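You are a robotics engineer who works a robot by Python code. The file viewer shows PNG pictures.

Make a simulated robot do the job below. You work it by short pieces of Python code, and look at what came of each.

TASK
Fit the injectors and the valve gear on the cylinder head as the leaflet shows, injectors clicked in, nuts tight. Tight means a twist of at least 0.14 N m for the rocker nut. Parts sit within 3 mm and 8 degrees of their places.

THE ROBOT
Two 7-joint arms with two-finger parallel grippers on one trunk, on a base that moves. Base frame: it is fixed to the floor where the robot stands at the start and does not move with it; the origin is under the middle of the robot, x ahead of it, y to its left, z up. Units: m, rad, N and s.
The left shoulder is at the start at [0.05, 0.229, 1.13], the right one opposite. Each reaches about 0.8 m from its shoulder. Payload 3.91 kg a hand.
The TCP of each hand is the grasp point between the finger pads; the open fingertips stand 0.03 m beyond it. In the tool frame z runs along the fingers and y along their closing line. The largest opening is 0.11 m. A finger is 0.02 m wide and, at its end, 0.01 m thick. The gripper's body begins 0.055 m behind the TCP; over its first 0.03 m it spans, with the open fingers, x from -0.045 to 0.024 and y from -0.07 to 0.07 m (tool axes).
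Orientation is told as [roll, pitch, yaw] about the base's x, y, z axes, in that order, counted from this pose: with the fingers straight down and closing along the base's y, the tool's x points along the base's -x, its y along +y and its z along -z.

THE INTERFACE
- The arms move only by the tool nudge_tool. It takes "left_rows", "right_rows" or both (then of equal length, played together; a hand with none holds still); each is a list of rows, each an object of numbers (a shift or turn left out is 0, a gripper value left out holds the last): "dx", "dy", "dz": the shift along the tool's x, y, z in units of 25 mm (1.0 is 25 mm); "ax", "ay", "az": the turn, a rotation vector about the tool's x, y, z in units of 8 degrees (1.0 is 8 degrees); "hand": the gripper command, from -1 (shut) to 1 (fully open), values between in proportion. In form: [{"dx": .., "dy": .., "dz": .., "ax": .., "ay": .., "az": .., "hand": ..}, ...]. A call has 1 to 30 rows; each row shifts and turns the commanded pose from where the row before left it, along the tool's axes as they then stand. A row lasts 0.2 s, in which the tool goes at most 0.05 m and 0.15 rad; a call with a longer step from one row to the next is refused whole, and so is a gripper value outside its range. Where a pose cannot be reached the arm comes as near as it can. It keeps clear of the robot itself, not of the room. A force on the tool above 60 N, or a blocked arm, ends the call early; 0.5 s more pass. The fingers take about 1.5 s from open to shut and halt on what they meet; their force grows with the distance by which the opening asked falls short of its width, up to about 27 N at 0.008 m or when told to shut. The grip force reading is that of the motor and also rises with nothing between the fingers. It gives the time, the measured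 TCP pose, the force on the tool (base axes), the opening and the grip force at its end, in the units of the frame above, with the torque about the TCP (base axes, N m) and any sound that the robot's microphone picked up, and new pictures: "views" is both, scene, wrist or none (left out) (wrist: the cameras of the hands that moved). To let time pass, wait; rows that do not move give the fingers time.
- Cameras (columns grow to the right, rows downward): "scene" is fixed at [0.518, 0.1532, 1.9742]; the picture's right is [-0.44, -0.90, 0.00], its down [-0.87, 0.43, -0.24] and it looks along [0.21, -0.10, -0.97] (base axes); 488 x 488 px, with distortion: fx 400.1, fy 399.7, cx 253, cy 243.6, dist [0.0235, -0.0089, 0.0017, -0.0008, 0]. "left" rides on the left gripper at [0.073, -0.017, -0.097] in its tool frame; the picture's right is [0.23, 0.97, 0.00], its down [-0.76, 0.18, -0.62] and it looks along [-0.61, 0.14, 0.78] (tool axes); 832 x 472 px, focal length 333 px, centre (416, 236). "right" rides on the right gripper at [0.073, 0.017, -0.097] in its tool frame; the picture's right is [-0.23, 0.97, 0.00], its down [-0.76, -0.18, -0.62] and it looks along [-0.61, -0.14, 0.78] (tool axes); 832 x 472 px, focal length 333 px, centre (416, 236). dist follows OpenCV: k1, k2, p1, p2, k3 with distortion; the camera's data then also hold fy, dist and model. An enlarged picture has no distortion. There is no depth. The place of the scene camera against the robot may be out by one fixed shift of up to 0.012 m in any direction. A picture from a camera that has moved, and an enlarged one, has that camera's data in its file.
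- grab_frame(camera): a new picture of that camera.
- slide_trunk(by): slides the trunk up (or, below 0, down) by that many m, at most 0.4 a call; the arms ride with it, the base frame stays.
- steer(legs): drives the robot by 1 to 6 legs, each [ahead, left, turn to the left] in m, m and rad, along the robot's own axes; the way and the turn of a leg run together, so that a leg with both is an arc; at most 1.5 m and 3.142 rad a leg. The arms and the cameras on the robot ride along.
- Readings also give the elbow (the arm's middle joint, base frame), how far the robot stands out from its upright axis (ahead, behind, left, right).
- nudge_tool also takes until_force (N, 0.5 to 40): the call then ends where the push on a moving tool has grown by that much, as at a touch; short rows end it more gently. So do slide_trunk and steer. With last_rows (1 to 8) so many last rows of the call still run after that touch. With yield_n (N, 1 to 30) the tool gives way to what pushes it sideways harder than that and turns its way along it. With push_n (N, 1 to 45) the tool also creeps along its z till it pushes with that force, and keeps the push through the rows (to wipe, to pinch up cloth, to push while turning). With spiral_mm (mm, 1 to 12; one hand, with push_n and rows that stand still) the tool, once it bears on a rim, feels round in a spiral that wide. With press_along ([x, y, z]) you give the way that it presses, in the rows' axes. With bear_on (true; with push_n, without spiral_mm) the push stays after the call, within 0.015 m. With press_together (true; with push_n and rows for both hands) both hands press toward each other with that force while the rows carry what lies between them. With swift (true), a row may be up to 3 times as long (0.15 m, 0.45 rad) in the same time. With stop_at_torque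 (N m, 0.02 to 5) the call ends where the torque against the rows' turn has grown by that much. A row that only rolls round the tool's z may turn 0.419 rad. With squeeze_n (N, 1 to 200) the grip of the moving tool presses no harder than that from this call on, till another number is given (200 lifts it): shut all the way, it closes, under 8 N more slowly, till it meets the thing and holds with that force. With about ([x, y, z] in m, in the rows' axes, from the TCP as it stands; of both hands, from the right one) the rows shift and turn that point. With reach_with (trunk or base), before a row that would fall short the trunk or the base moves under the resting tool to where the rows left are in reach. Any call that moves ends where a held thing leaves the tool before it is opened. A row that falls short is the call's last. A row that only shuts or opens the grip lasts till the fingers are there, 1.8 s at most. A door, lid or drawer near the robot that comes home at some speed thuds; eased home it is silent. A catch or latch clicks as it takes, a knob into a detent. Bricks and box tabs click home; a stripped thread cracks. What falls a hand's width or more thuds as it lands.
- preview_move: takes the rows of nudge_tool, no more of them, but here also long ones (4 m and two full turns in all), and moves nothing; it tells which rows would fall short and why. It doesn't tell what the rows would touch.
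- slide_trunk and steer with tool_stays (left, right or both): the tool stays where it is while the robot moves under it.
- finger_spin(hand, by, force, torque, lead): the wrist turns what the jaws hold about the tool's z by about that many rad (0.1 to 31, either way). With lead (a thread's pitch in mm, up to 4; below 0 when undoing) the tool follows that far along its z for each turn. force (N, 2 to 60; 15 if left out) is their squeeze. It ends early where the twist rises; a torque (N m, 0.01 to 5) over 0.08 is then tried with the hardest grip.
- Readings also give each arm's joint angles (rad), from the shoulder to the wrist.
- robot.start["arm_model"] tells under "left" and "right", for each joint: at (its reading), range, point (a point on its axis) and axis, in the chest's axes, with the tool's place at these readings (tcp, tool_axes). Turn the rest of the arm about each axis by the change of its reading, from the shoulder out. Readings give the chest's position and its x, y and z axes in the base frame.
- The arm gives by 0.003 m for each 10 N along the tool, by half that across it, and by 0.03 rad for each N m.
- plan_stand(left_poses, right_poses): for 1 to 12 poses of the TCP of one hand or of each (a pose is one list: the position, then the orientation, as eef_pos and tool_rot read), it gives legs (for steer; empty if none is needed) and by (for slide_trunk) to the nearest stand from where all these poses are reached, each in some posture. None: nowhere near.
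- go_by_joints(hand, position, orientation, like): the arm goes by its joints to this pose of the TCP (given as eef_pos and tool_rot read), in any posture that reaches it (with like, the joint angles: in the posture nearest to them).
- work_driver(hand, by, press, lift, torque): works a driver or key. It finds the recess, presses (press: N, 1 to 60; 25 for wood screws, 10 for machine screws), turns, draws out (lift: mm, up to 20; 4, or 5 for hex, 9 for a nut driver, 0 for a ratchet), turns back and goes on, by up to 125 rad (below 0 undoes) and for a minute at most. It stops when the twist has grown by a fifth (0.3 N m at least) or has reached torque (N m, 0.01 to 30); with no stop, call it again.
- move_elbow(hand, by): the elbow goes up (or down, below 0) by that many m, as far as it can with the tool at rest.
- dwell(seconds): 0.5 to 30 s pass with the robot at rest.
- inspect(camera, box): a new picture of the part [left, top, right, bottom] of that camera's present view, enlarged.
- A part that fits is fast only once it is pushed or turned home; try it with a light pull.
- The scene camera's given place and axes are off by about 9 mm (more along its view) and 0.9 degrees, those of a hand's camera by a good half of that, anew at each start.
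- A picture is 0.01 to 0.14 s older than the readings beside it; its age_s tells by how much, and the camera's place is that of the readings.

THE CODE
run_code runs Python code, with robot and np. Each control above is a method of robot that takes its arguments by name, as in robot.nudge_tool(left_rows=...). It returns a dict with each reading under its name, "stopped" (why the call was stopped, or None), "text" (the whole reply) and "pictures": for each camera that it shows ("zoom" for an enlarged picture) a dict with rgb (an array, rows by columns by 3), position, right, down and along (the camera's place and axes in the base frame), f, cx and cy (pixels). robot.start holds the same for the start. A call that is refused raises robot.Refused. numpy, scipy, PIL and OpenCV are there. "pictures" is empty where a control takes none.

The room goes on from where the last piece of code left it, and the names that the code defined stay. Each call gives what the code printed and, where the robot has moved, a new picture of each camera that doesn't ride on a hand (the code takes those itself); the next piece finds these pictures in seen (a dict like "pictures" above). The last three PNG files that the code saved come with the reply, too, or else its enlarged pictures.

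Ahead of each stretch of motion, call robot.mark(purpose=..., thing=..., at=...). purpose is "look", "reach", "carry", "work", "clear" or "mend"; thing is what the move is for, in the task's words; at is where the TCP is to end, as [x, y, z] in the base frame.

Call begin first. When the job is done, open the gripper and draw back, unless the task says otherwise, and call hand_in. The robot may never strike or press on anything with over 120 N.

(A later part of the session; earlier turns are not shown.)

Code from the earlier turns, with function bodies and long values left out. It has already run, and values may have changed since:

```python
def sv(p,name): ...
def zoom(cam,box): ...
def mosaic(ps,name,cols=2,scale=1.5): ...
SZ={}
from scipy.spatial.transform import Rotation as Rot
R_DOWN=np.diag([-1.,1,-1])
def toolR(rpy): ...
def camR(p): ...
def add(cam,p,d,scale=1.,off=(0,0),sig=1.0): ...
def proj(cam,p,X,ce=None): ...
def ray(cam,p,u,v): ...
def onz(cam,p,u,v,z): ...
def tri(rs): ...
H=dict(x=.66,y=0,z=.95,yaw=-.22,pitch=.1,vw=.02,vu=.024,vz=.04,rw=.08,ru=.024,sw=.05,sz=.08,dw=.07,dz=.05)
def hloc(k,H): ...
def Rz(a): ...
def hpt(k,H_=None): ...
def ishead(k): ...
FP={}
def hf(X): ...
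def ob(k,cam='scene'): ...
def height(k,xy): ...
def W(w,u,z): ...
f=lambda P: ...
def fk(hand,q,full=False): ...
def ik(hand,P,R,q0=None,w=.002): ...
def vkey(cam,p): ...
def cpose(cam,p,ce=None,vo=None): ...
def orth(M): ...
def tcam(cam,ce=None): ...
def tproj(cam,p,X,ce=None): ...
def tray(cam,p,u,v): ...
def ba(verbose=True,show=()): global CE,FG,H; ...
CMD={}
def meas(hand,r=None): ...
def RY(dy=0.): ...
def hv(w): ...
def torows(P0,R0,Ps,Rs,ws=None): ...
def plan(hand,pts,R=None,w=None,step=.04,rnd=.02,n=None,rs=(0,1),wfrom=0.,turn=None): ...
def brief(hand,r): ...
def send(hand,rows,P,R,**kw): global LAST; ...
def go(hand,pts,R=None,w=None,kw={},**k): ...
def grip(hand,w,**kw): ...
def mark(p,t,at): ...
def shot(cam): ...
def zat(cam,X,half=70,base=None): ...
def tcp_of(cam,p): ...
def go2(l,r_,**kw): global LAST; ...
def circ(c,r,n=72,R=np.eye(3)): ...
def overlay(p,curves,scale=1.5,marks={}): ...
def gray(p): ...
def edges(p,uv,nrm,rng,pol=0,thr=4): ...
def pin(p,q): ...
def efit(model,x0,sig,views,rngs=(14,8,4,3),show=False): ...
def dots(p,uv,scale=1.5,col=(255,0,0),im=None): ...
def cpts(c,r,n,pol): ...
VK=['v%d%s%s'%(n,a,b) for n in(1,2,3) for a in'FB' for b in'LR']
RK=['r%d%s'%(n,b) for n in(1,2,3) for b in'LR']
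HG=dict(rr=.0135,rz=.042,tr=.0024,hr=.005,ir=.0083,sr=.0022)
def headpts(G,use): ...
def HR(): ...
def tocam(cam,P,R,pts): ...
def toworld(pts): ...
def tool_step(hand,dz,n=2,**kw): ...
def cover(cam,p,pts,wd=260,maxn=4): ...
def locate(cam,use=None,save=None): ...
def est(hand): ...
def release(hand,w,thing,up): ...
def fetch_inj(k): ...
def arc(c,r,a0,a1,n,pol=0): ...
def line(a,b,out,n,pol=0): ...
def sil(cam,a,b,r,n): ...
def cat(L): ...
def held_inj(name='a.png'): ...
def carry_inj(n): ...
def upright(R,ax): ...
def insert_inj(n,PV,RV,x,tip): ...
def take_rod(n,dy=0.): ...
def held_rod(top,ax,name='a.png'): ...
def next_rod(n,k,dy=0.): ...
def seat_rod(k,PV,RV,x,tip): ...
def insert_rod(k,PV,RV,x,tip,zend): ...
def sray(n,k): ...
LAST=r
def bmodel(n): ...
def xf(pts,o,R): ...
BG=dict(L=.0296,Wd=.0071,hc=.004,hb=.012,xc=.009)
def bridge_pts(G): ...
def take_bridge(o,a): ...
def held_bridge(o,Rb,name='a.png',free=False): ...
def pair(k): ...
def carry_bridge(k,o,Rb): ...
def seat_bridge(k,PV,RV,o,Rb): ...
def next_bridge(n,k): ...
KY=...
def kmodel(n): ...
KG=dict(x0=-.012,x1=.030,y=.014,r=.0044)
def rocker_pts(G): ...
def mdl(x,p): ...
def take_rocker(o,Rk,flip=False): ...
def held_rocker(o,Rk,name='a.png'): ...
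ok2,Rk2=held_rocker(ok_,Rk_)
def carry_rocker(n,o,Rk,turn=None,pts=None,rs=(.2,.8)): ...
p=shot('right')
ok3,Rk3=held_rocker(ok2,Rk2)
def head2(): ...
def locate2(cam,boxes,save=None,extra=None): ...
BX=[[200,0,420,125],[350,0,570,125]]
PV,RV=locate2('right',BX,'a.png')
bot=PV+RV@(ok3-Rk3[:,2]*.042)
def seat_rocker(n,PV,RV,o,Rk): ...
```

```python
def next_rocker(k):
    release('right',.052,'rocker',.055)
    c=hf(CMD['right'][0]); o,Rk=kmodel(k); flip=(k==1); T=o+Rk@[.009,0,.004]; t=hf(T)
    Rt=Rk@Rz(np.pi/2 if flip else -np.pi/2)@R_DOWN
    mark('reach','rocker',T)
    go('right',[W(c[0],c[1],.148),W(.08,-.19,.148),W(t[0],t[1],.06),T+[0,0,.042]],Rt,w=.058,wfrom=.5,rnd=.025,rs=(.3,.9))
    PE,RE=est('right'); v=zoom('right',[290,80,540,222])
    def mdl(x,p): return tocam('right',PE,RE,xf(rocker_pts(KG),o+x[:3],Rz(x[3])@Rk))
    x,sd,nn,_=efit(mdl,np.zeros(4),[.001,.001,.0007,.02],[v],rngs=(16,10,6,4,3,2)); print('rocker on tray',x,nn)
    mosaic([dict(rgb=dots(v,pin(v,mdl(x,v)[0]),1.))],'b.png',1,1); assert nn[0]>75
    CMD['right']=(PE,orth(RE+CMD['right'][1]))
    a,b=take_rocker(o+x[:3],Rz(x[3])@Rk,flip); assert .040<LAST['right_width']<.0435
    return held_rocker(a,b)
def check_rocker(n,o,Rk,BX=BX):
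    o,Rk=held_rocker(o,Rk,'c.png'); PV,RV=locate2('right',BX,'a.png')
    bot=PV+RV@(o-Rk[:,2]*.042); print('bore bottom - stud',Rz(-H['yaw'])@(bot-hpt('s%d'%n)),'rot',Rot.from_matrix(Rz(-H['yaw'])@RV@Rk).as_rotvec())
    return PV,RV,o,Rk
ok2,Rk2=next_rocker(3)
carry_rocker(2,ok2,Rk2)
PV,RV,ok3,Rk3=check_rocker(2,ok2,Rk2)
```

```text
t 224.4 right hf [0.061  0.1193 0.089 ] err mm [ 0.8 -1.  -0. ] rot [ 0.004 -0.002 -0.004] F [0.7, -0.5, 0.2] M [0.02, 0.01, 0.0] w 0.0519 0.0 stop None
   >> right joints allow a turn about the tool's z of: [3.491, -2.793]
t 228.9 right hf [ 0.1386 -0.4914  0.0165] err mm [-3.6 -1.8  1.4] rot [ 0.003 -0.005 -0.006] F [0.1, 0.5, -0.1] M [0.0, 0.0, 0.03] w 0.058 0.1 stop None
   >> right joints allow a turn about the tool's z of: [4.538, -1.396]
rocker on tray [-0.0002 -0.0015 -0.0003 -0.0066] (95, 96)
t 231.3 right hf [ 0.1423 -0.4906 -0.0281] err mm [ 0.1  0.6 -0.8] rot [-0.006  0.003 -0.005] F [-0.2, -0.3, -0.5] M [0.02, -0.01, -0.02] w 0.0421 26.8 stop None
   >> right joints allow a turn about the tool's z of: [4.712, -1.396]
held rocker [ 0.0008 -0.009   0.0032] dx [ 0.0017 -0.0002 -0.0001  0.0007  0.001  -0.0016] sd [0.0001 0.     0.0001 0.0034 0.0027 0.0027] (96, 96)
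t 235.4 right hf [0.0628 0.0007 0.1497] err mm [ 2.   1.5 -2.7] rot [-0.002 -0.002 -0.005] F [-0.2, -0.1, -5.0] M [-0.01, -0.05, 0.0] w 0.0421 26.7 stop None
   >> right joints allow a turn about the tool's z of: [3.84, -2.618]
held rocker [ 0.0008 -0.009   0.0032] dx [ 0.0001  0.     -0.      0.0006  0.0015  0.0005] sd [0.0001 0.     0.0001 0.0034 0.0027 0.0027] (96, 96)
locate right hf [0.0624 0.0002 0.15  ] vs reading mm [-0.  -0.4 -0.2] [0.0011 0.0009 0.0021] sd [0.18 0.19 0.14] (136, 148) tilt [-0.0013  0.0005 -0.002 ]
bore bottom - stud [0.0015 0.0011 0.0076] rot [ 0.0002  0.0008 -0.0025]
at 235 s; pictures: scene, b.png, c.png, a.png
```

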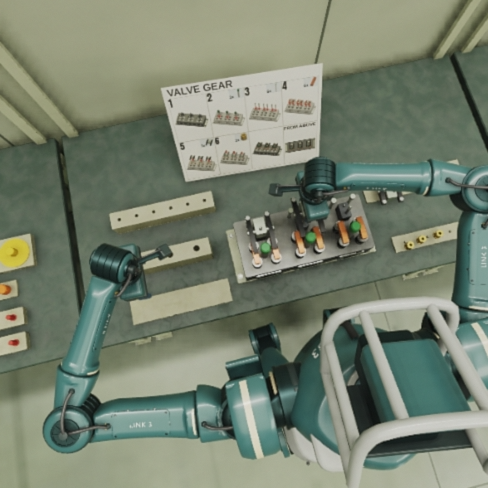

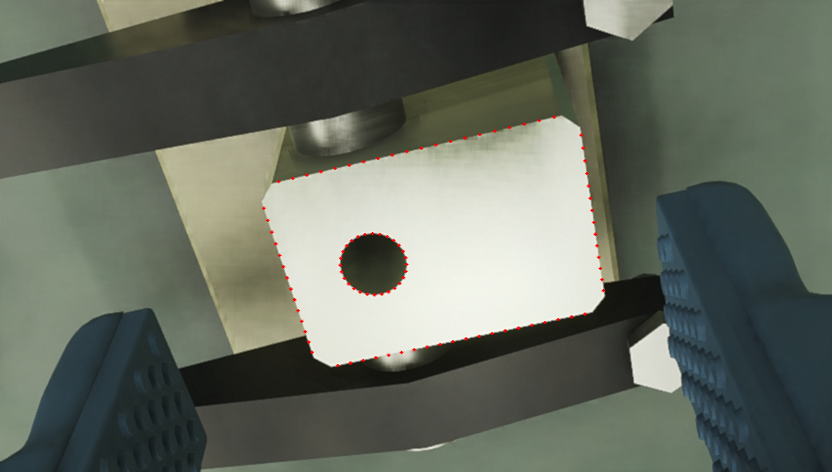

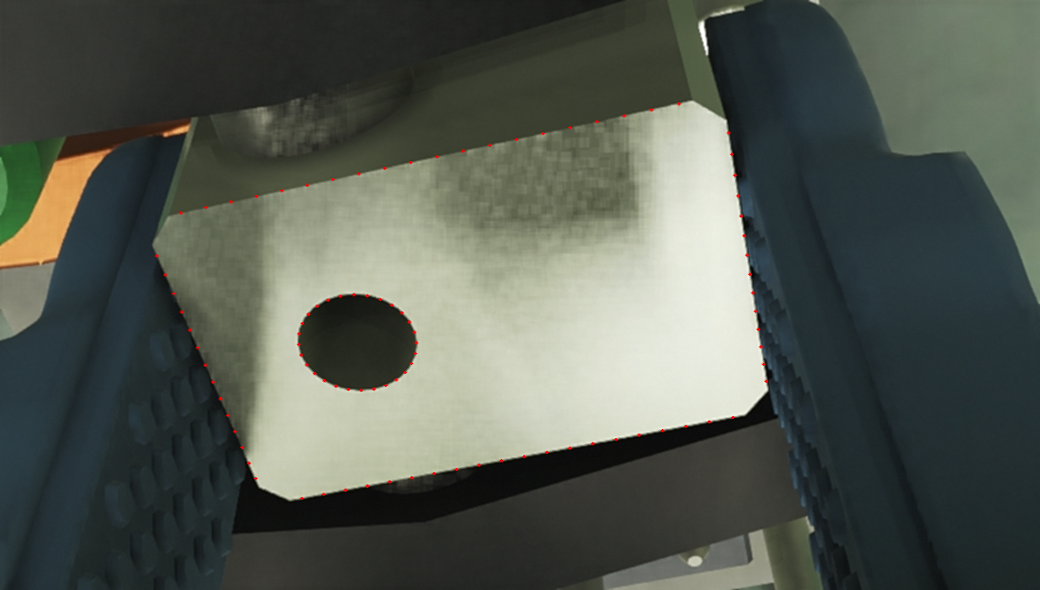

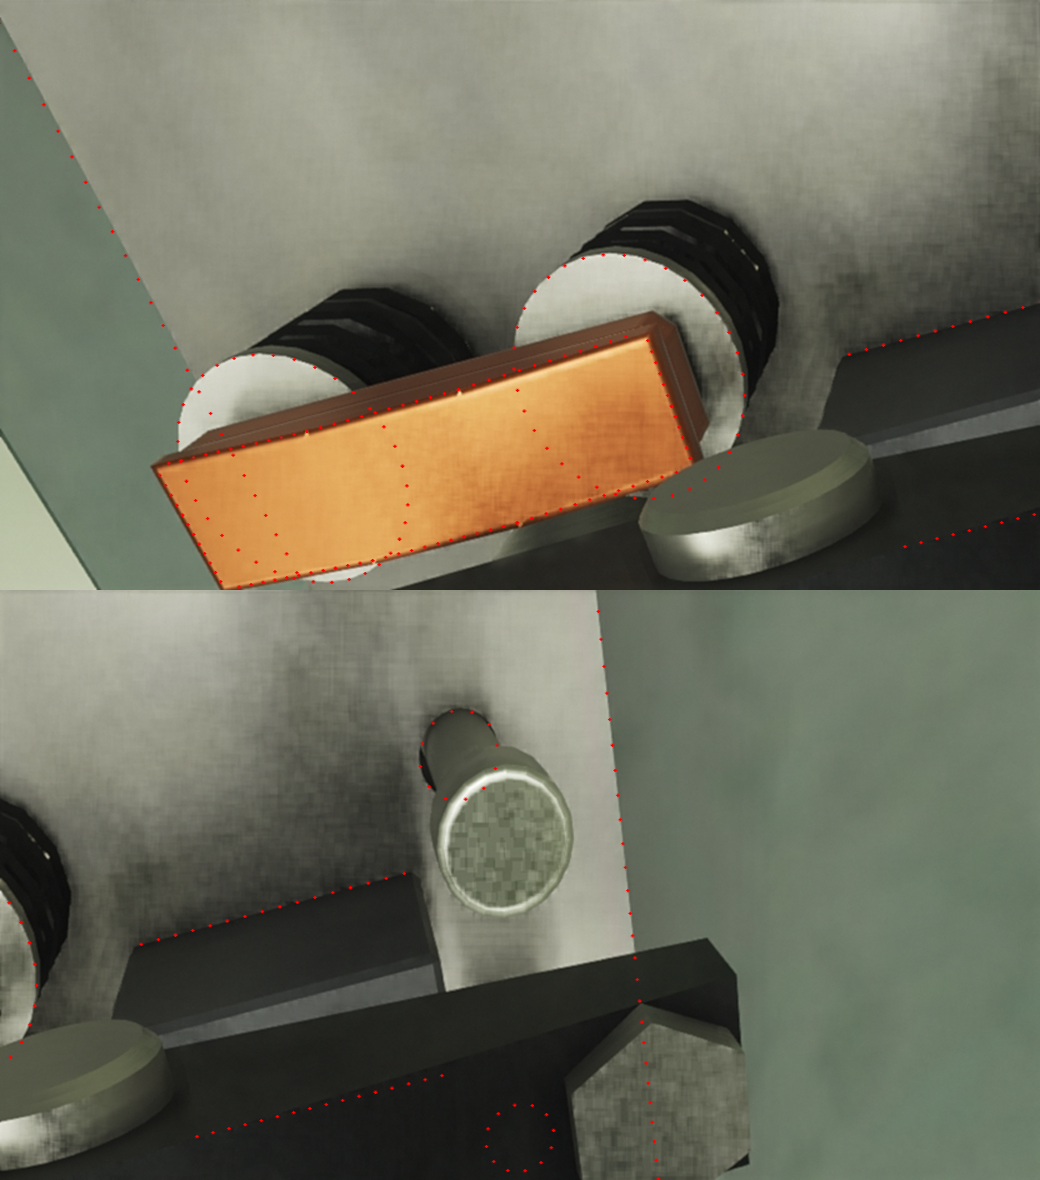

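```python
z=seat_rocker(2,PV,RV,ok3,Rk3)
assert abs(z-.085)<.002
mosaic([zoom('right',[310,140,540,270])],'c.png',1,1)
ok2,Rk2=next_rocker(1)
c=hf(CMD['right'][0]); Rt=Rz(H['yaw'])@Rk2.T; T=hpt('s3')+[0,0,.052]-Rt@ok2; t=hf(T)
PTS=[W(c[0],c[1],.09),W(.085,-.22,.172),W(t[0],t[1],.172),T]
rows,_,_=plan('right',PTS,Rt,rnd=.025,rs=(.1,.97),turn=-KY[1]); print(len(rows)); print(robot.preview_move(right_rows=rows)['text'])
```

```text
t 239.3 right hf [ 0.0617 -0.0009  0.0885] err mm [ 0.9 -0.   5.3] rot [ 0.002 -0.    -0.006] F [0.6, 0.0, -3.0] M [0.06, -0.06, -0.01] w 0.0421 26.8 stop stopped in row 16 (right hand): the force on the tool changed by as much as was asked; the commanded pose now lies on the row's line, as far along as the tool got
   >> right joints allow a turn about the tool's z of: [3.665, -2.618]
   >> stopped in row 16 (right hand): the force on the tool changed by as much as was asked; the commanded pose now lies on the row's line, as far along as the tool got
top of block [-0.0002  0.0011  0.0855] [ 0.0016  0.0006 -0.0045]
t 239.8 right hf [ 0.0601 -0.0021  0.0887] err mm [-0.5 -2.3  0. ] rot [ 0.002 -0.002 -0.006] F [0.2, -0.4, 0.1] M [0.01, -0.04, -0.02] w 0.0519 0.1 stop None
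   >> right joints allow a turn about the tool's z of: [3.665, -2.618]
t 242.8 right hf [ 0.1068 -0.294   0.0134] err mm [ 0.7 -1.6 -1.7] rot [0.003 0.004 0.   ] F [0.0, -1.0, -1.1] M [0.0, 0.0, 0.0] w 0.0582 0.1 stop None
   >> right joints allow a turn about the tool's z of: [3.84, -2.094]
rocker on tray [ 0.0003 -0.0002 -0.0004 -0.0065] (96, 96)
t 245.3 right hf [ 0.1061 -0.2923 -0.027 ] err mm [-0.3  0.2  0.4] rot [ 0.002 -0.004 -0.003] F [-0.3, -0.6, -0.2] M [0.07, 0.04, 0.01] w 0.0418 26.7 stop None
   >> right joints allow a turn about the tool's z of: [3.84, -2.094]
held rocker [-0.0001  0.0091  0.0052] dx [ 0.0001 -0.0006  0.0006  0.0006  0.0024  0.0005] sd [0.0001 0.     0.0001 0.0034 0.0028 0.0029] (96, 96)
27
every row is in reach
at 245 s; pictures: scene, c.png, b.png, a.png
```

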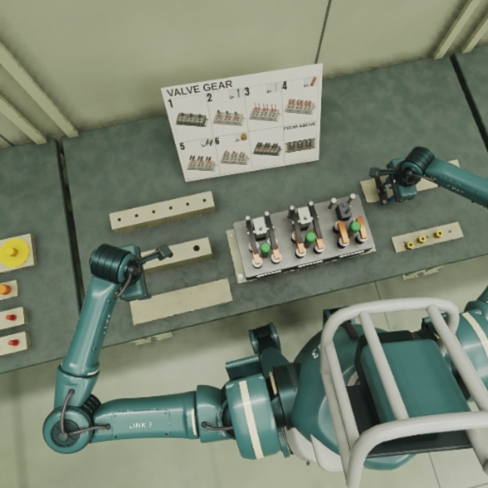

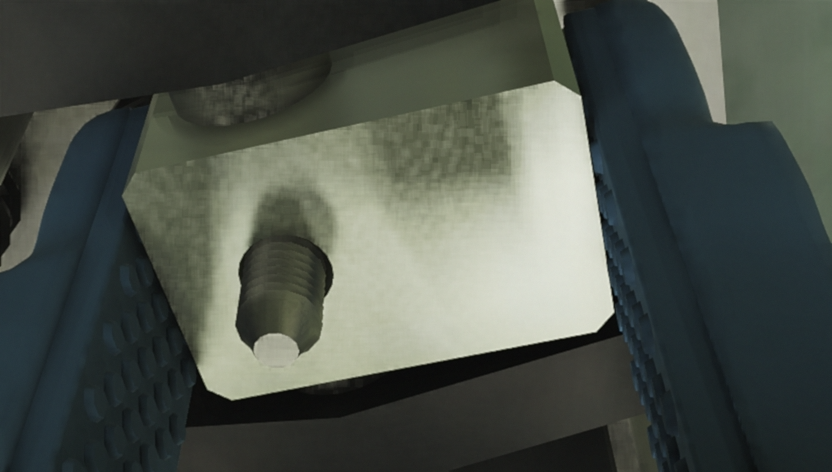

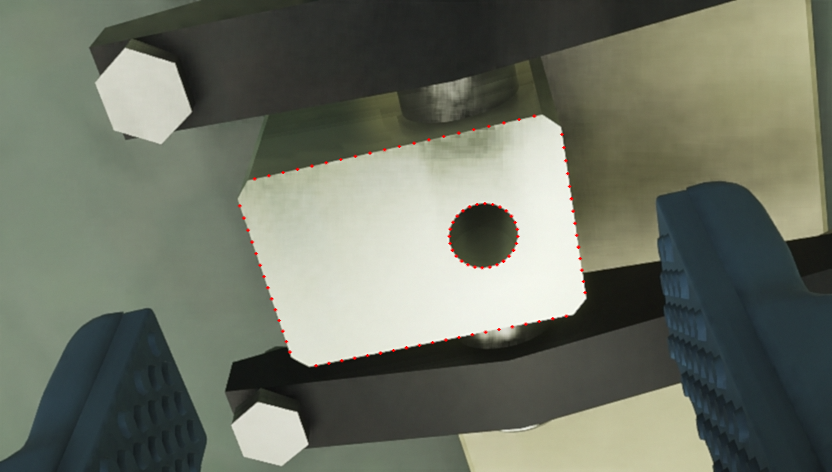

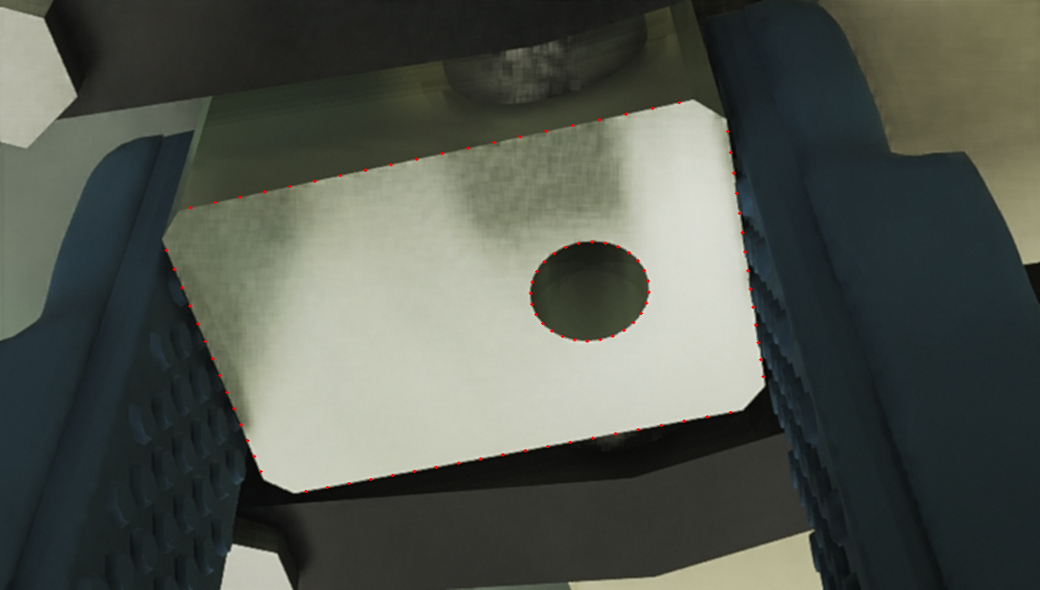

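```python
carry_rocker(3,ok2,Rk2,turn=-KY[1],pts=PTS,rs=(.1,.97))
PV,RV,ok3,Rk3=check_rocker(3,ok2,Rk2,[[290,0,510,125],[440,0,660,125]]); sv(shot('right'),'b.png')
```

```text
t 251.1 right hf [ 0.0609 -0.12    0.1534] err mm [ 0.  -0.1 -1. ] rot [-0.003  0.    -0.002] F [-0.5, -0.6, -5.4] M [0.0, 0.0, 0.02] w 0.0418 26.3 stop None
   >> right joints allow a turn about the tool's z of: [0.349, -5.585]
held rocker [-0.0001  0.0091  0.0052] dx [-0.     -0.      0.      0.0005  0.0013  0.001 ] sd [0.0001 0.     0.0001 0.0034 0.0028 0.0029] (96, 96)
locate right hf [ 0.0605 -0.1201  0.1546] vs reading mm [0.2 0.7 0.9] [ 0.0015 -0.0006  0.0012] sd [0.12 0.18 0.14] (213, 229) tilt [-0.0006 -0.0009  0.0009]
bore bottom - stud [-0.0004 -0.0003  0.0101] rot [-0.0016 -0.0015 -0.0001]
at 251 s; pictures: scene, c.png, a.png, b.png
```

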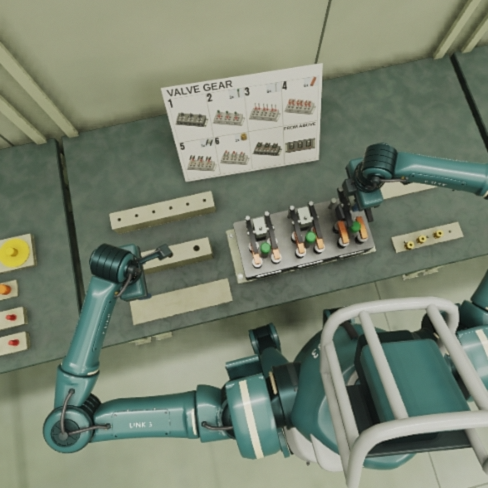

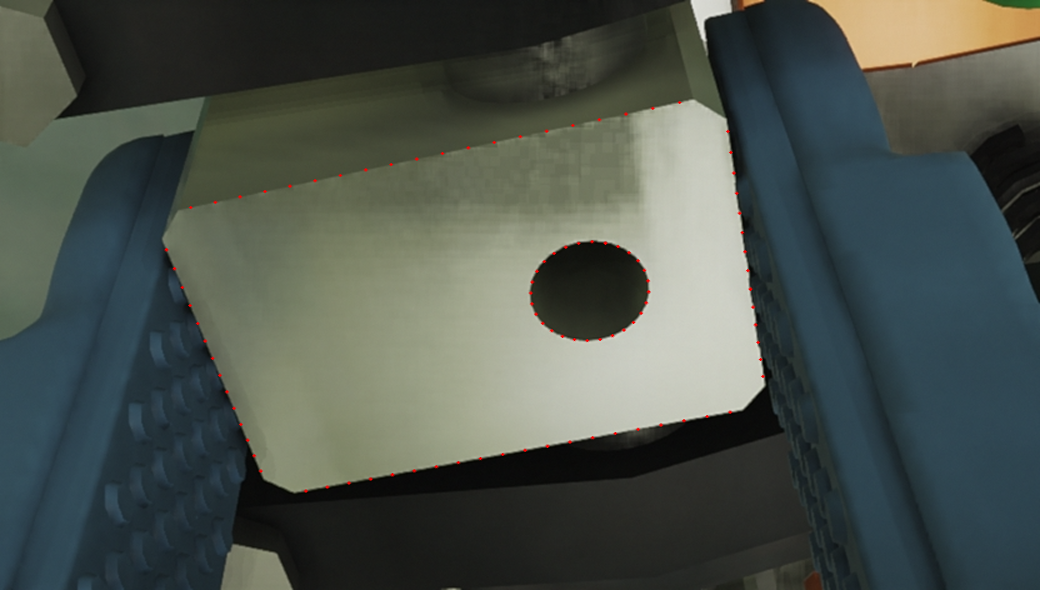

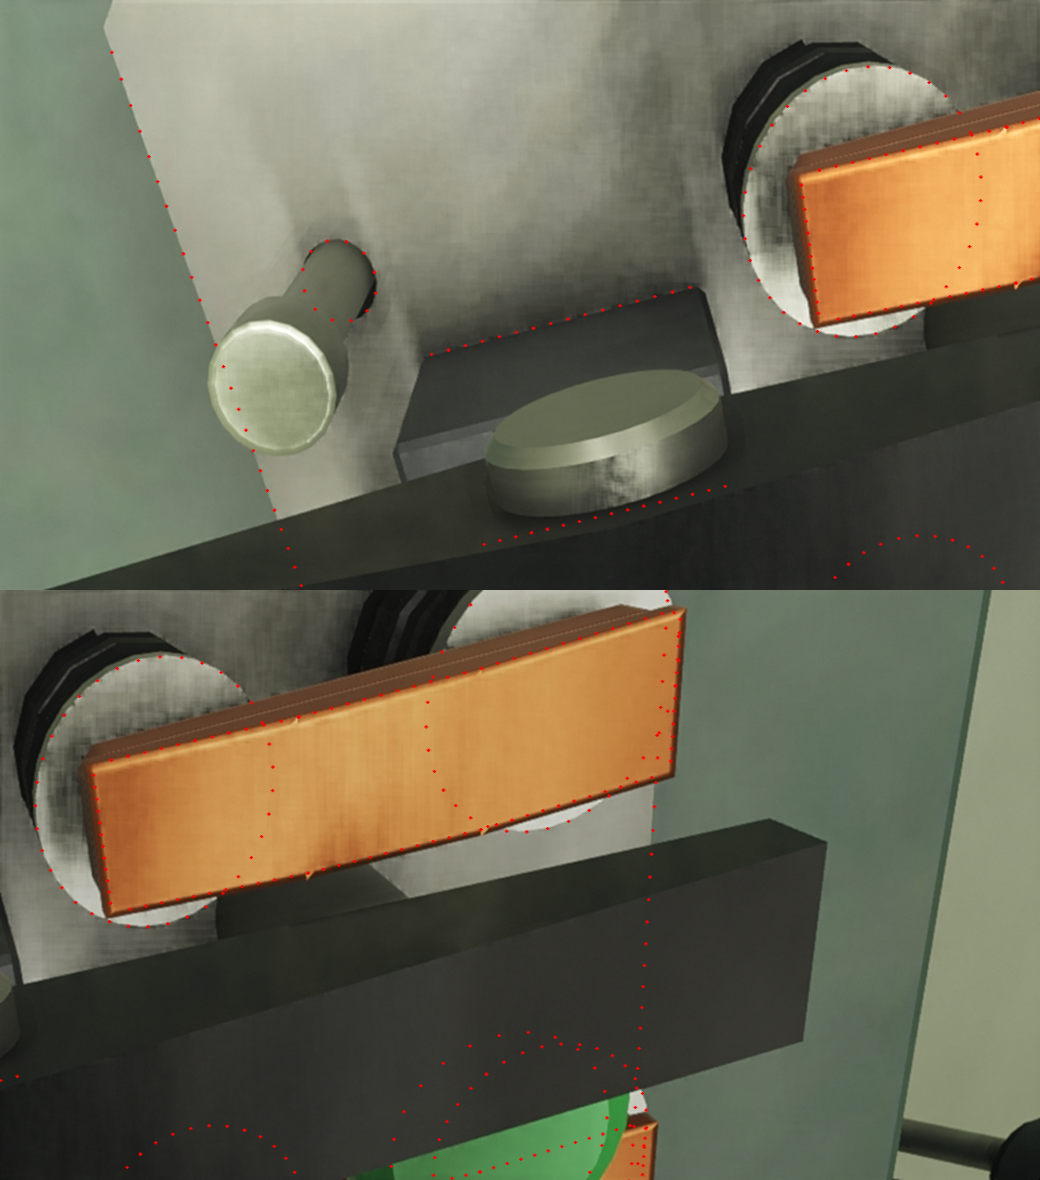

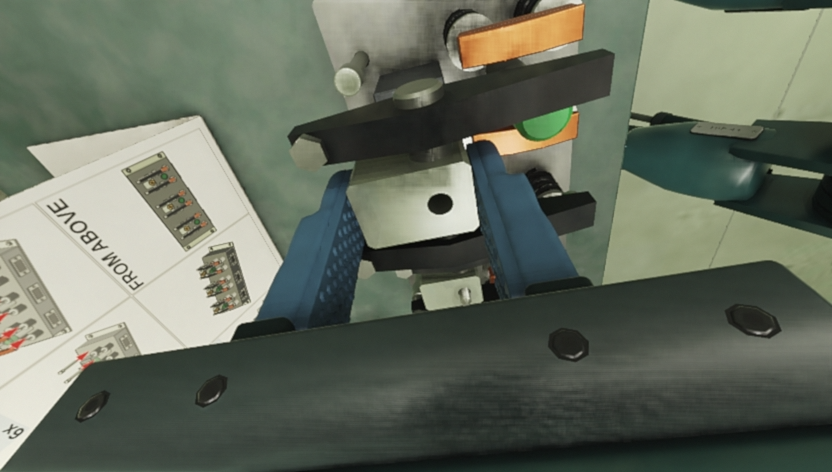

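```python
z=seat_rocker(3,PV,RV,ok3,Rk3)
assert abs(z-.085)<.002
mosaic([zoom('right',[330,140,560,270])],'a.png',1,1)
NV={1:[(299,495),(343,505),(358,548),(327,583),(282,572),(266,530)],2:[(445,421),(489,433),(502,475),(469,509),(425,497),(412,453)],3:[(653,356),(695,371),(707,413),(672,443),(628,429),(617,385)]}
NT=np.mean([FP['N%d'%n][2] for n in(1,2,3)]); NA={}
for n in NV:
    X=np.array([hf(onz('scene',SZ['n'],u/2,v/2,NT)) for u,v in NV[n]]); d=X-X.mean(0)
    NA[n]=np.angle(np.mean(np.exp(6j*np.arctan2(d[:,1],d[:,0]))))/6
    print(n,X.mean(0),hf(FP['N%d'%n]),np.degrees(NA[n]),np.linalg.norm(d,axis=1).mean())
print(hf(FP['Q2']),hf(onz('scene',SZ['n'],253/2,500/2,FP['Q2'][2])), LAST['right_joint angles'])
```

```text
t 255.0 right hf [ 0.0616 -0.1185  0.0901] err mm [0.7 1.4 4.9] rot [-0.005 -0.     0.003] F [0.3, 0.0, -2.2] M [0.0, -0.04, 0.02] w 0.0418 27.1 stop stopped in row 16 (right hand): the force on the tool changed by as much as was asked; the commanded pose now lies on the row's line, as far along as the tool got
   >> right joints allow a turn about the tool's z of: [0.349, -5.585]
   >> stopped in row 16 (right hand): the force on the tool changed by as much as was asked; the commanded pose now lies on the row's line, as far along as the tool got
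top of block [0.0005 0.0003 0.0853] [-0.0031 -0.0008  0.0032]
1 [-0.0611 -0.3039 -0.0504] [-0.061  -0.3041 -0.0505] 1.9246375871665815 0.011301705307841648
2 [-0.0517 -0.3439 -0.0504] [-0.0518 -0.3439 -0.0504] -0.850549629277404 0.011269532932759617
3 [-0.0479 -0.3976 -0.0504] [-0.0478 -0.3975 -0.0501] -4.645705557620105 0.011211601070597398
[-0.0465 -0.3693 -0.0645] [-0.0465 -0.2992 -0.0645] [1.962, 0.625, -2.012, 1.845, -1.312, 1.299, 2.684]
at 255 s; pictures: scene, a.png
```

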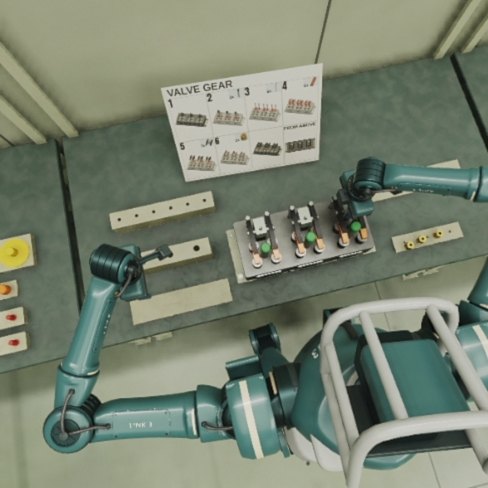

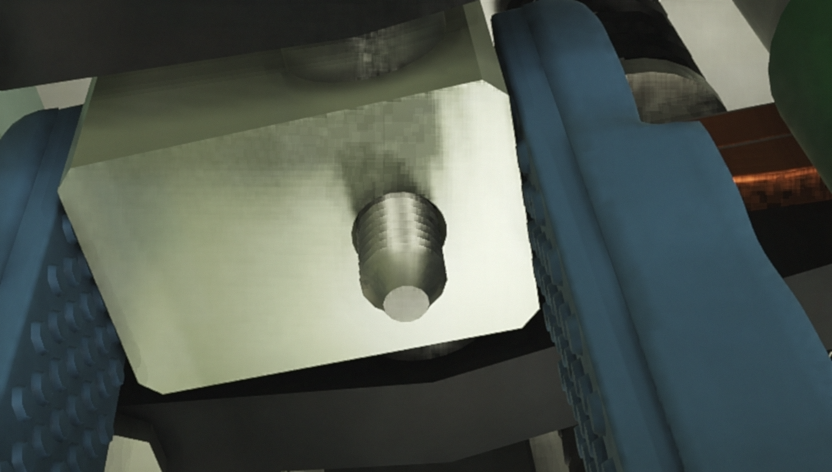

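```python
def nut_pts(Rr=.011,rb=.0042):
    L=[cpts([0,0,0],rb,24,1)]
    for i in range(6):
        a,b=[Rr*np.array([np.cos(t),np.sin(t),0]) for t in(i*np.pi/3,(i+1)*np.pi/3)]; o=(a+b)/np.linalg.norm(a+b)
        L.append(line(a+.12*(b-a),b-.12*(b-a),o,8,0))
    return cat(L)
def nmodel(n):
    o=FP['N%d'%n].copy(); o[2]=NT; return o,Rz(H['yaw']+NA[n])
def over_nut(n,psi,turn=None):
    c=hf(CMD['right'][0]); o,Rn=nmodel(n); T=o+[0,0,.0145]; t=hf(T); Rt=Rn@Rz(psi)@R_DOWN
    mark('reach','rocker nut',T)
    go('right',[W(c[0],c[1],.15),W(.01,-.21,.15),W(t[0],t[1],.05),T+[0,0,.028]],Rt,w=.034,wfrom=.4,rnd=.025,rs=(.25,.92),turn=turn)
    return o,Rn,Rt
release('right',.052,'rocker',.055)
o,Rn,Rt=over_nut(1,-np.pi)
PE,RE=est('right'); v=zoom('right',[330,100,490,191])
def mdl(x,p): return tocam('right',PE,RE,xf(nut_pts(x[4],x[5]),o+x[:3],Rz(x[3])@Rn))
x,sd,nn,_=efit(mdl,[0,0,0,0,.011,.0042],[.001,.001,.0005,.03,.0003,.0003],[v],rngs=(14,10,6,4,3,2)); print(x,sd,nn)
mosaic([dict(rgb=dots(v,pin(v,mdl(x,v)[0]),1.25))],'a.png',1,1); sv(shot('right'),'b.png')
mosaic([zoom('scene',[228,185,378,285])],'c.png',1,2)
```

```text
t 255.6 right hf [ 0.0617 -0.1184  0.0903] err mm [ 0.3  1.1 -0.2] rot [-0.003 -0.     0.003] F [0.3, -0.1, -1.1] M [0.01, 0.01, 0.0] w 0.0516 0.1 stop None
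   >> right joints allow a turn about the tool's z of: [0.349, -5.585]
t 259.8 right hf [-0.0623 -0.3042 -0.0088] err mm [-1.4 -0.  -0.9] rot [ 0.002  0.002 -0.006] F [0.0, -0.7, -0.7] M [-0.03, 0.02, -0.02] w 0.0339 0.0 stop None
   >> right joints allow a turn about the tool's z of: [2.094, -3.84]
[ 0.0001 -0.0002 -0.     -0.0063  0.011   0.0043] [0.0002 0.0001 0.0005 0.0106 0.0001 0.    ] (69, 71)
at 260 s; pictures: scene, a.png, b.png, c.png
```

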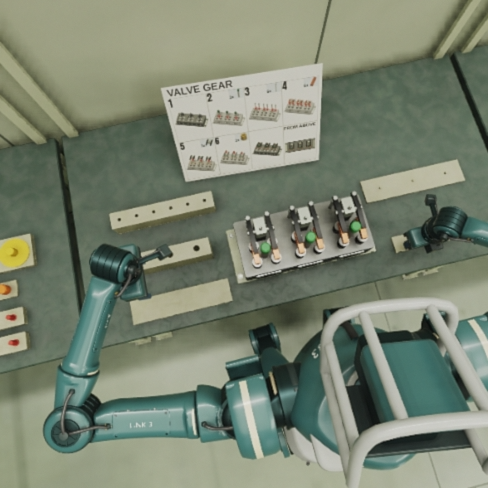

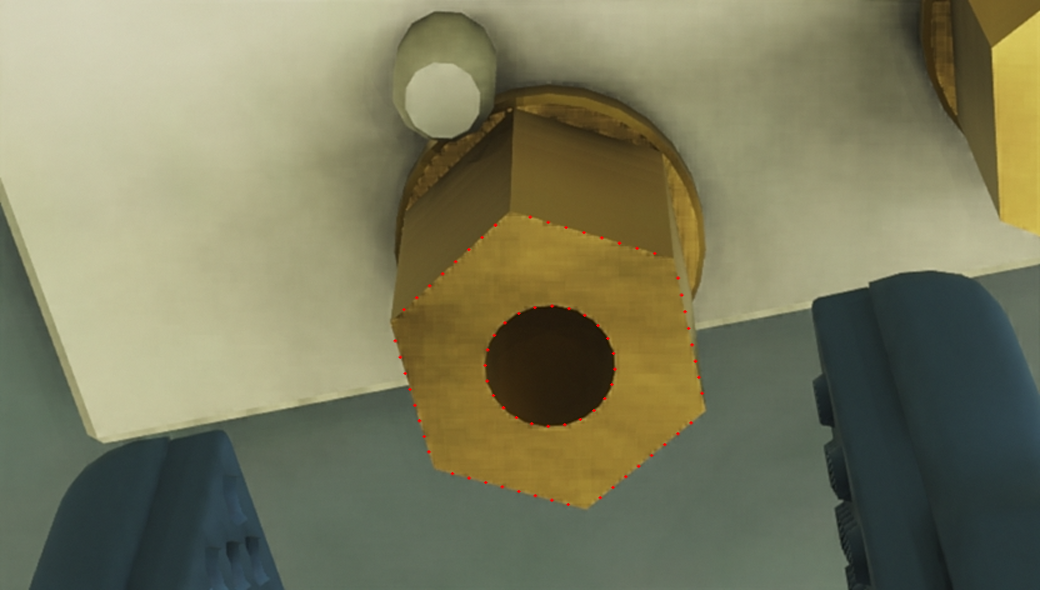

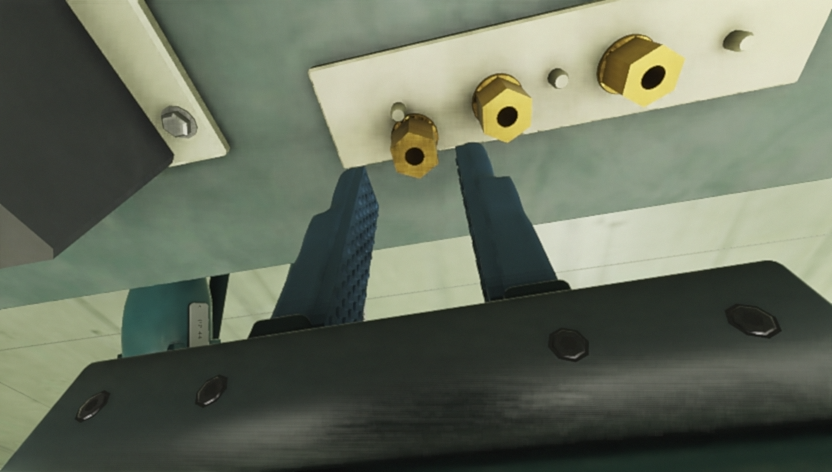

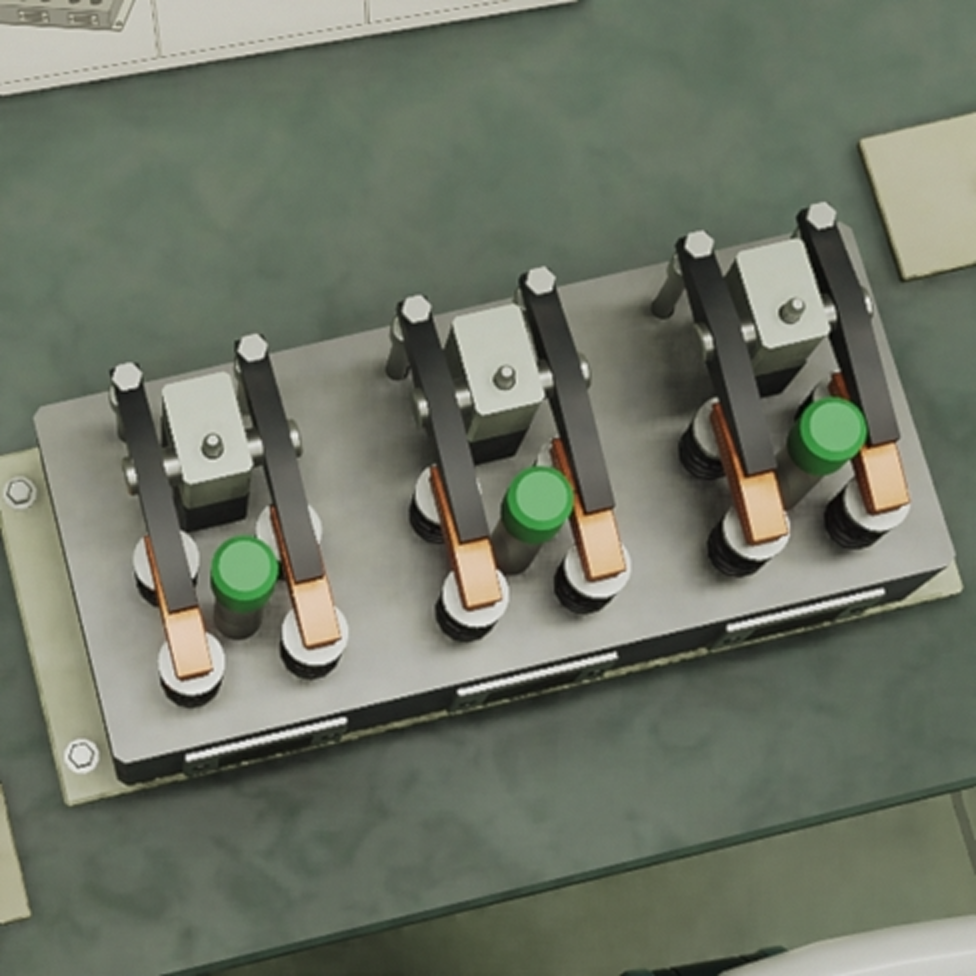

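```python
def take_nut(o,Rn,psi):
    Rt=Rn@Rz(psi)@R_DOWN; T=o+[0,0,.0145]
    rows,P,R=plan('right',[T+[0,0,.016],T],Rt,step=.014,rnd=.004,rs=(0,.5))
    send('right',rows+[dict(hand=-1)],P,R)
    P,R=est('right'); return R.T@(o-P),R.T@Rn
def held_nut(o,Rn,name='c.png'):
    v=zoom('right',[345,145,495,230])
    def mdl(x,p): return tocam('right',np.zeros(3),np.eye(3),xf(nut_pts(.011,.00425),o+x[:3],Rot.from_rotvec(x[3:6]).as_matrix()@Rn))
    x,sd,nn,_=efit(mdl,np.zeros(6),[.001,.001,.0006,.005,.005,.02],[v],rngs=(14,8,5,3,2))
    mosaic([dict(rgb=dots(v,pin(v,mdl(x,v)[0]),1.))],name,1,1); print('held nut',o+x[:3],'dx',x,'sd',sd[:3],nn)
    return o+x[:3],Rot.from_rotvec(x[3:6]).as_matrix()@Rn
def extra3():
    L=[]
    for n in(1,2,3):
        s=hloc('s%d'%n,H); L.append(cpts(s,.0021,16,0)); L.append(xf([a[:68] for a in rocker_pts(KG)],s*[1,1,0]+[0,0,.085],np.eye(3)))
    return cat(L)
def carry_nut(n,o,psi,turn=None):
    c=hf(CMD['right'][0]); Rt=RY(psi); T=hpt('s%d'%n)+[0,0,.022+.022]-Rt@o; t=hf(T)
    mark('carry','rocker nut',T-[0,0,.028])
    go('right',[W(c[0],c[1],.04),W(.0,-.22,.165),W(t[0],t[1]-.02,.17),T],Rt,rnd=.025,rs=(.1,.95),turn=turn)
CMD['right']=(PE,orth(RE+CMD['right'][1]))
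on_,Rn_=take_nut(o+x[:3],Rz(x[3])@Rn,-np.pi); assert .017<LAST['right_width']<.0205
on2,Rn2=held_nut(on_,Rn_)
carry_nut(1,on2,np.radians(-60))
sv(shot('right'),'b.png')
PV,RV=locate2('right',[[300,70,520,195],[200,0,460,147],[440,20,700,167]],'a.png',extra3())
```

```text
t 261.9 right hf [-0.0586 -0.3052 -0.035 ] err mm [ 2.2 -0.9  0.9] rot [0.    0.002 0.001] F [-0.2, -1.0, 0.2] M [-0.01, 0.01, 0.01] w 0.0183 26.7 stop None
   >> right joints allow a turn about the tool's z of: [2.094, -3.84]
held nut [-0.0007  0.0001  0.0151] dx [ 0.0006  0.0013 -0.0003 -0.0002 -0.0012 -0.0009] sd [0.0002 0.0001 0.0003] (50, 55)
t 266.2 right hf [0.0525 0.12   0.1532] err mm [ 1.1 -0.4 -3.1] rot [ 0.002 -0.002 -0.004] F [-0.9, -0.1, -0.8] M [0.02, 0.0, 0.0] w 0.0183 27.1 stop None
   >> right joints allow a turn about the tool's z of: [4.189, -2.269]
locate right hf [0.0521 0.1203 0.1543] vs reading mm [0.8 0.2 0.4] [-0.0008  0.003   0.003 ] sd [0.06 0.08 0.1 ] (267, 313) tilt [-0.0002  0.0018 -0.0001]
at 266 s; pictures: scene, c.png, b.png, a.png
```

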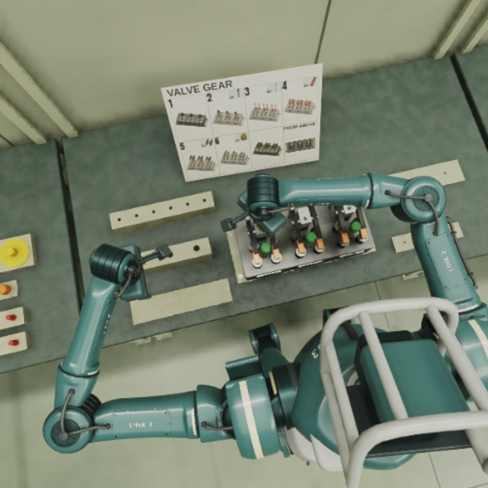

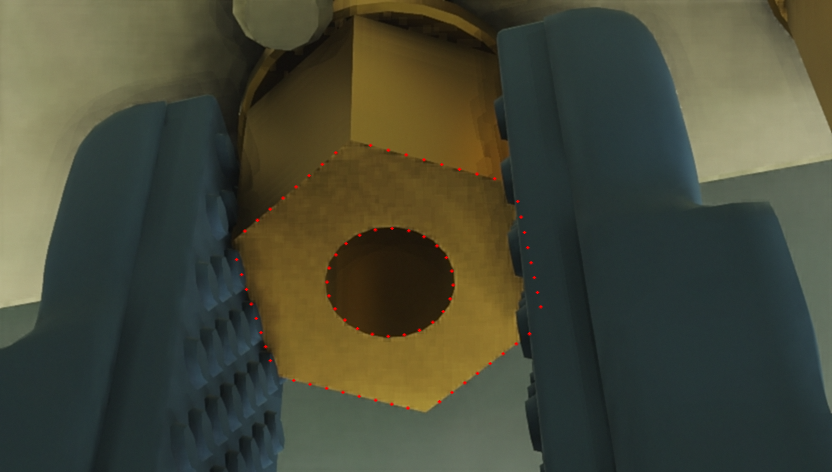

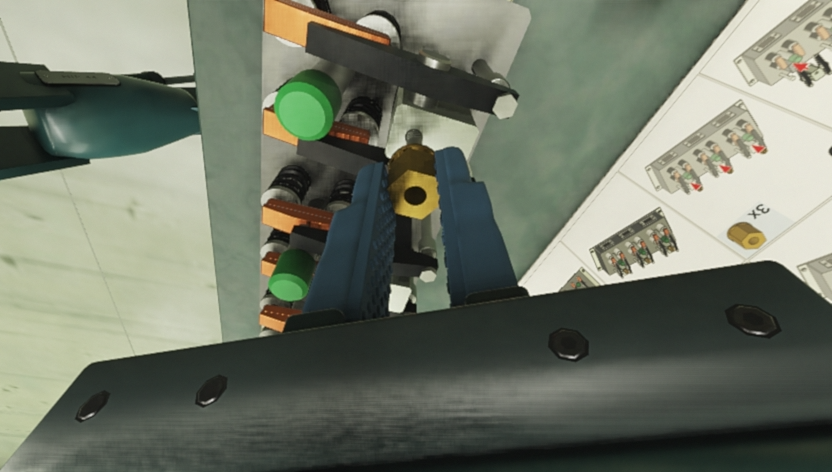

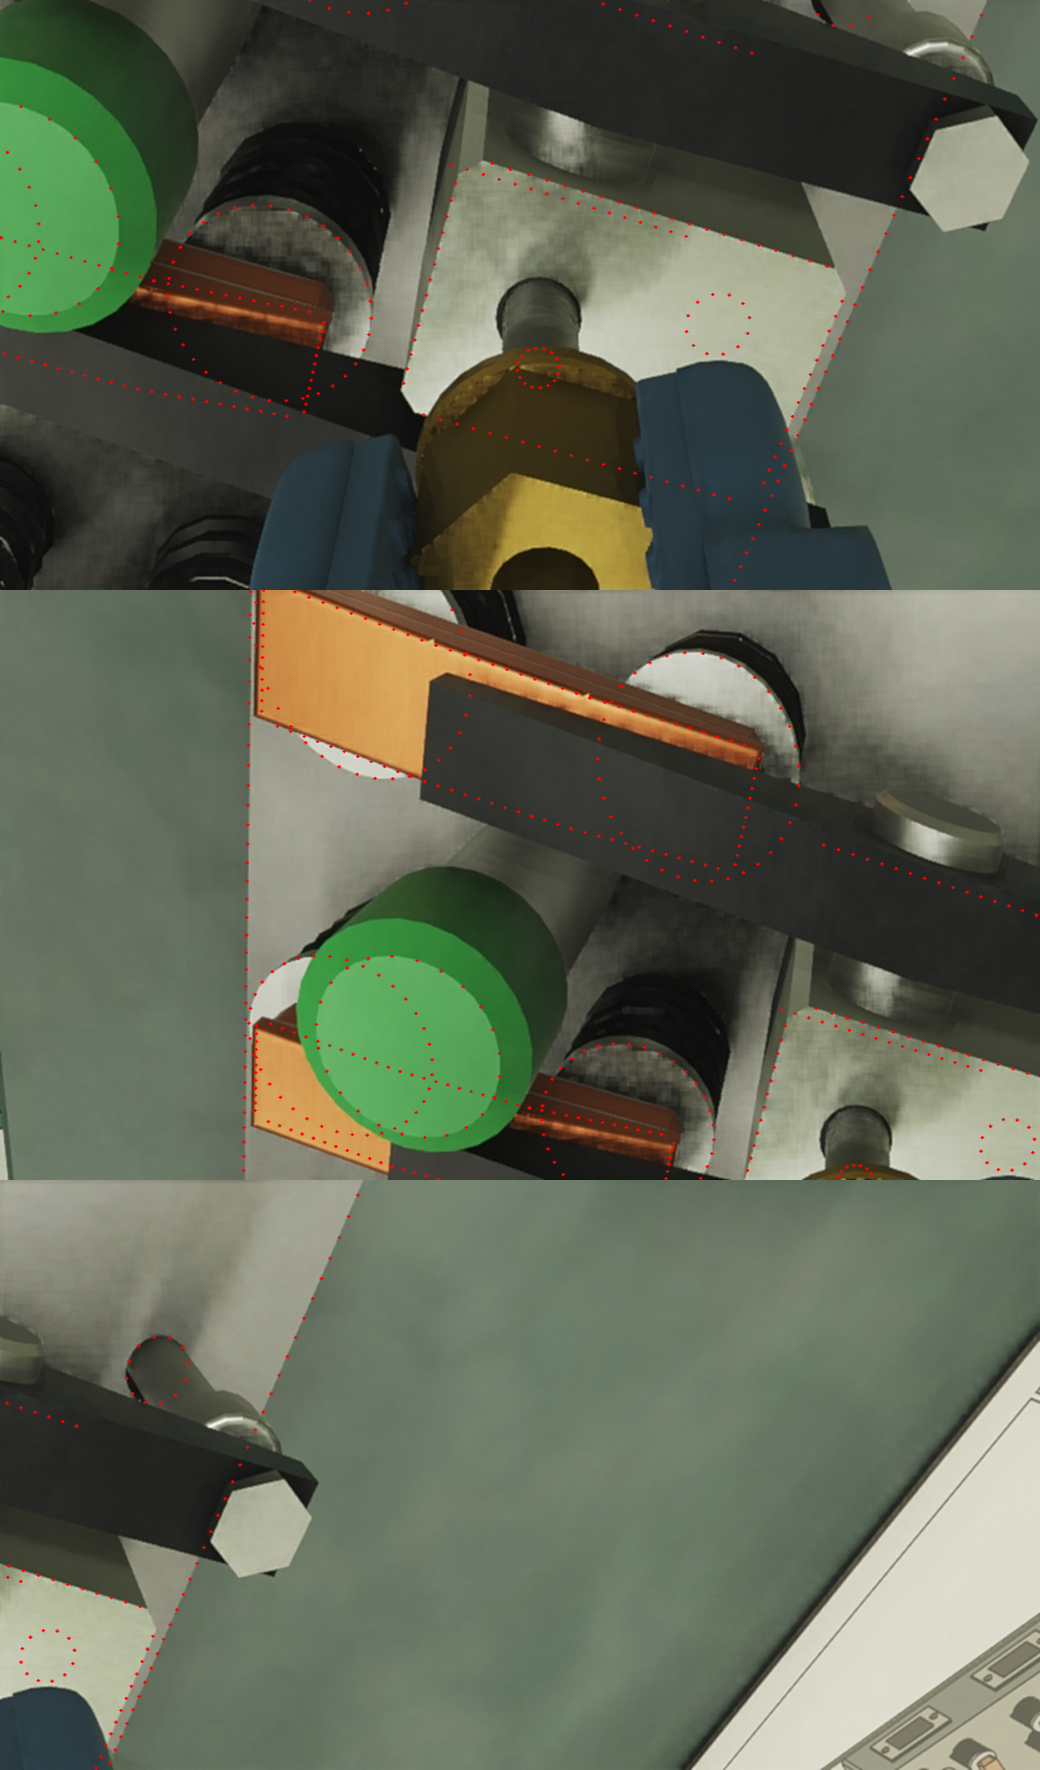

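```python
def set_nut(n,PV,RV,o):
    CMD['right']=(PV,RV); Rt=upright(RV,[0,0,1]); s=hpt('s%d'%n); b=s-Rt@(o+[0,0,.022])
    mark('work','rocker nut',b-[0,0,.012])
    r=go('right',[b+[0,0,.01],b-[0,0,.011]],Rt,step=.004,rnd=.002,rs=(0,.3),kw=dict(until_force=4))
    P,R=est('right'); print('nut bottom',hf(P+R@(o+[0,0,.022]))-hloc('s%d'%n,H)*[1,1,0]); CMD['right']=(P,Rt); return r
on3,Rn3=held_nut(on2,Rn2)
r=set_nut(1,PV,RV,on3)
mosaic([zoom('right',[310,110,520,230])],'a.png',1,1.25)
```

```text
held nut [-0.0006  0.0001  0.0149] dx [ 0.0001  0.     -0.0002  0.0006 -0.0006 -0.0021] sd [0.0002 0.0001 0.0003] (55, 56)
t 268.7 right hf [0.051  0.1211 0.1266] err mm [-0.5  0.8  3.5] rot [ 0.002 -0.002 -0.005] F [0.2, 0.7, 0.9] M [0.03, 0.01, -0.03] w 0.0183 27.4 stop stopped in row 10 (right hand): the force on the tool changed by as much as was asked; the commanded pose now lies on the row's line, as far along as the tool got
   >> right joints allow a turn about the tool's z of: [3.84, -2.269]
   >> stopped in row 10 (right hand): the force on the tool changed by as much as was asked; the commanded pose now lies on the row's line, as far along as the tool got
nut bottom [-0.0003  0.0002  0.0901]
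at 269 s; pictures: scene, c.png, a.png
```

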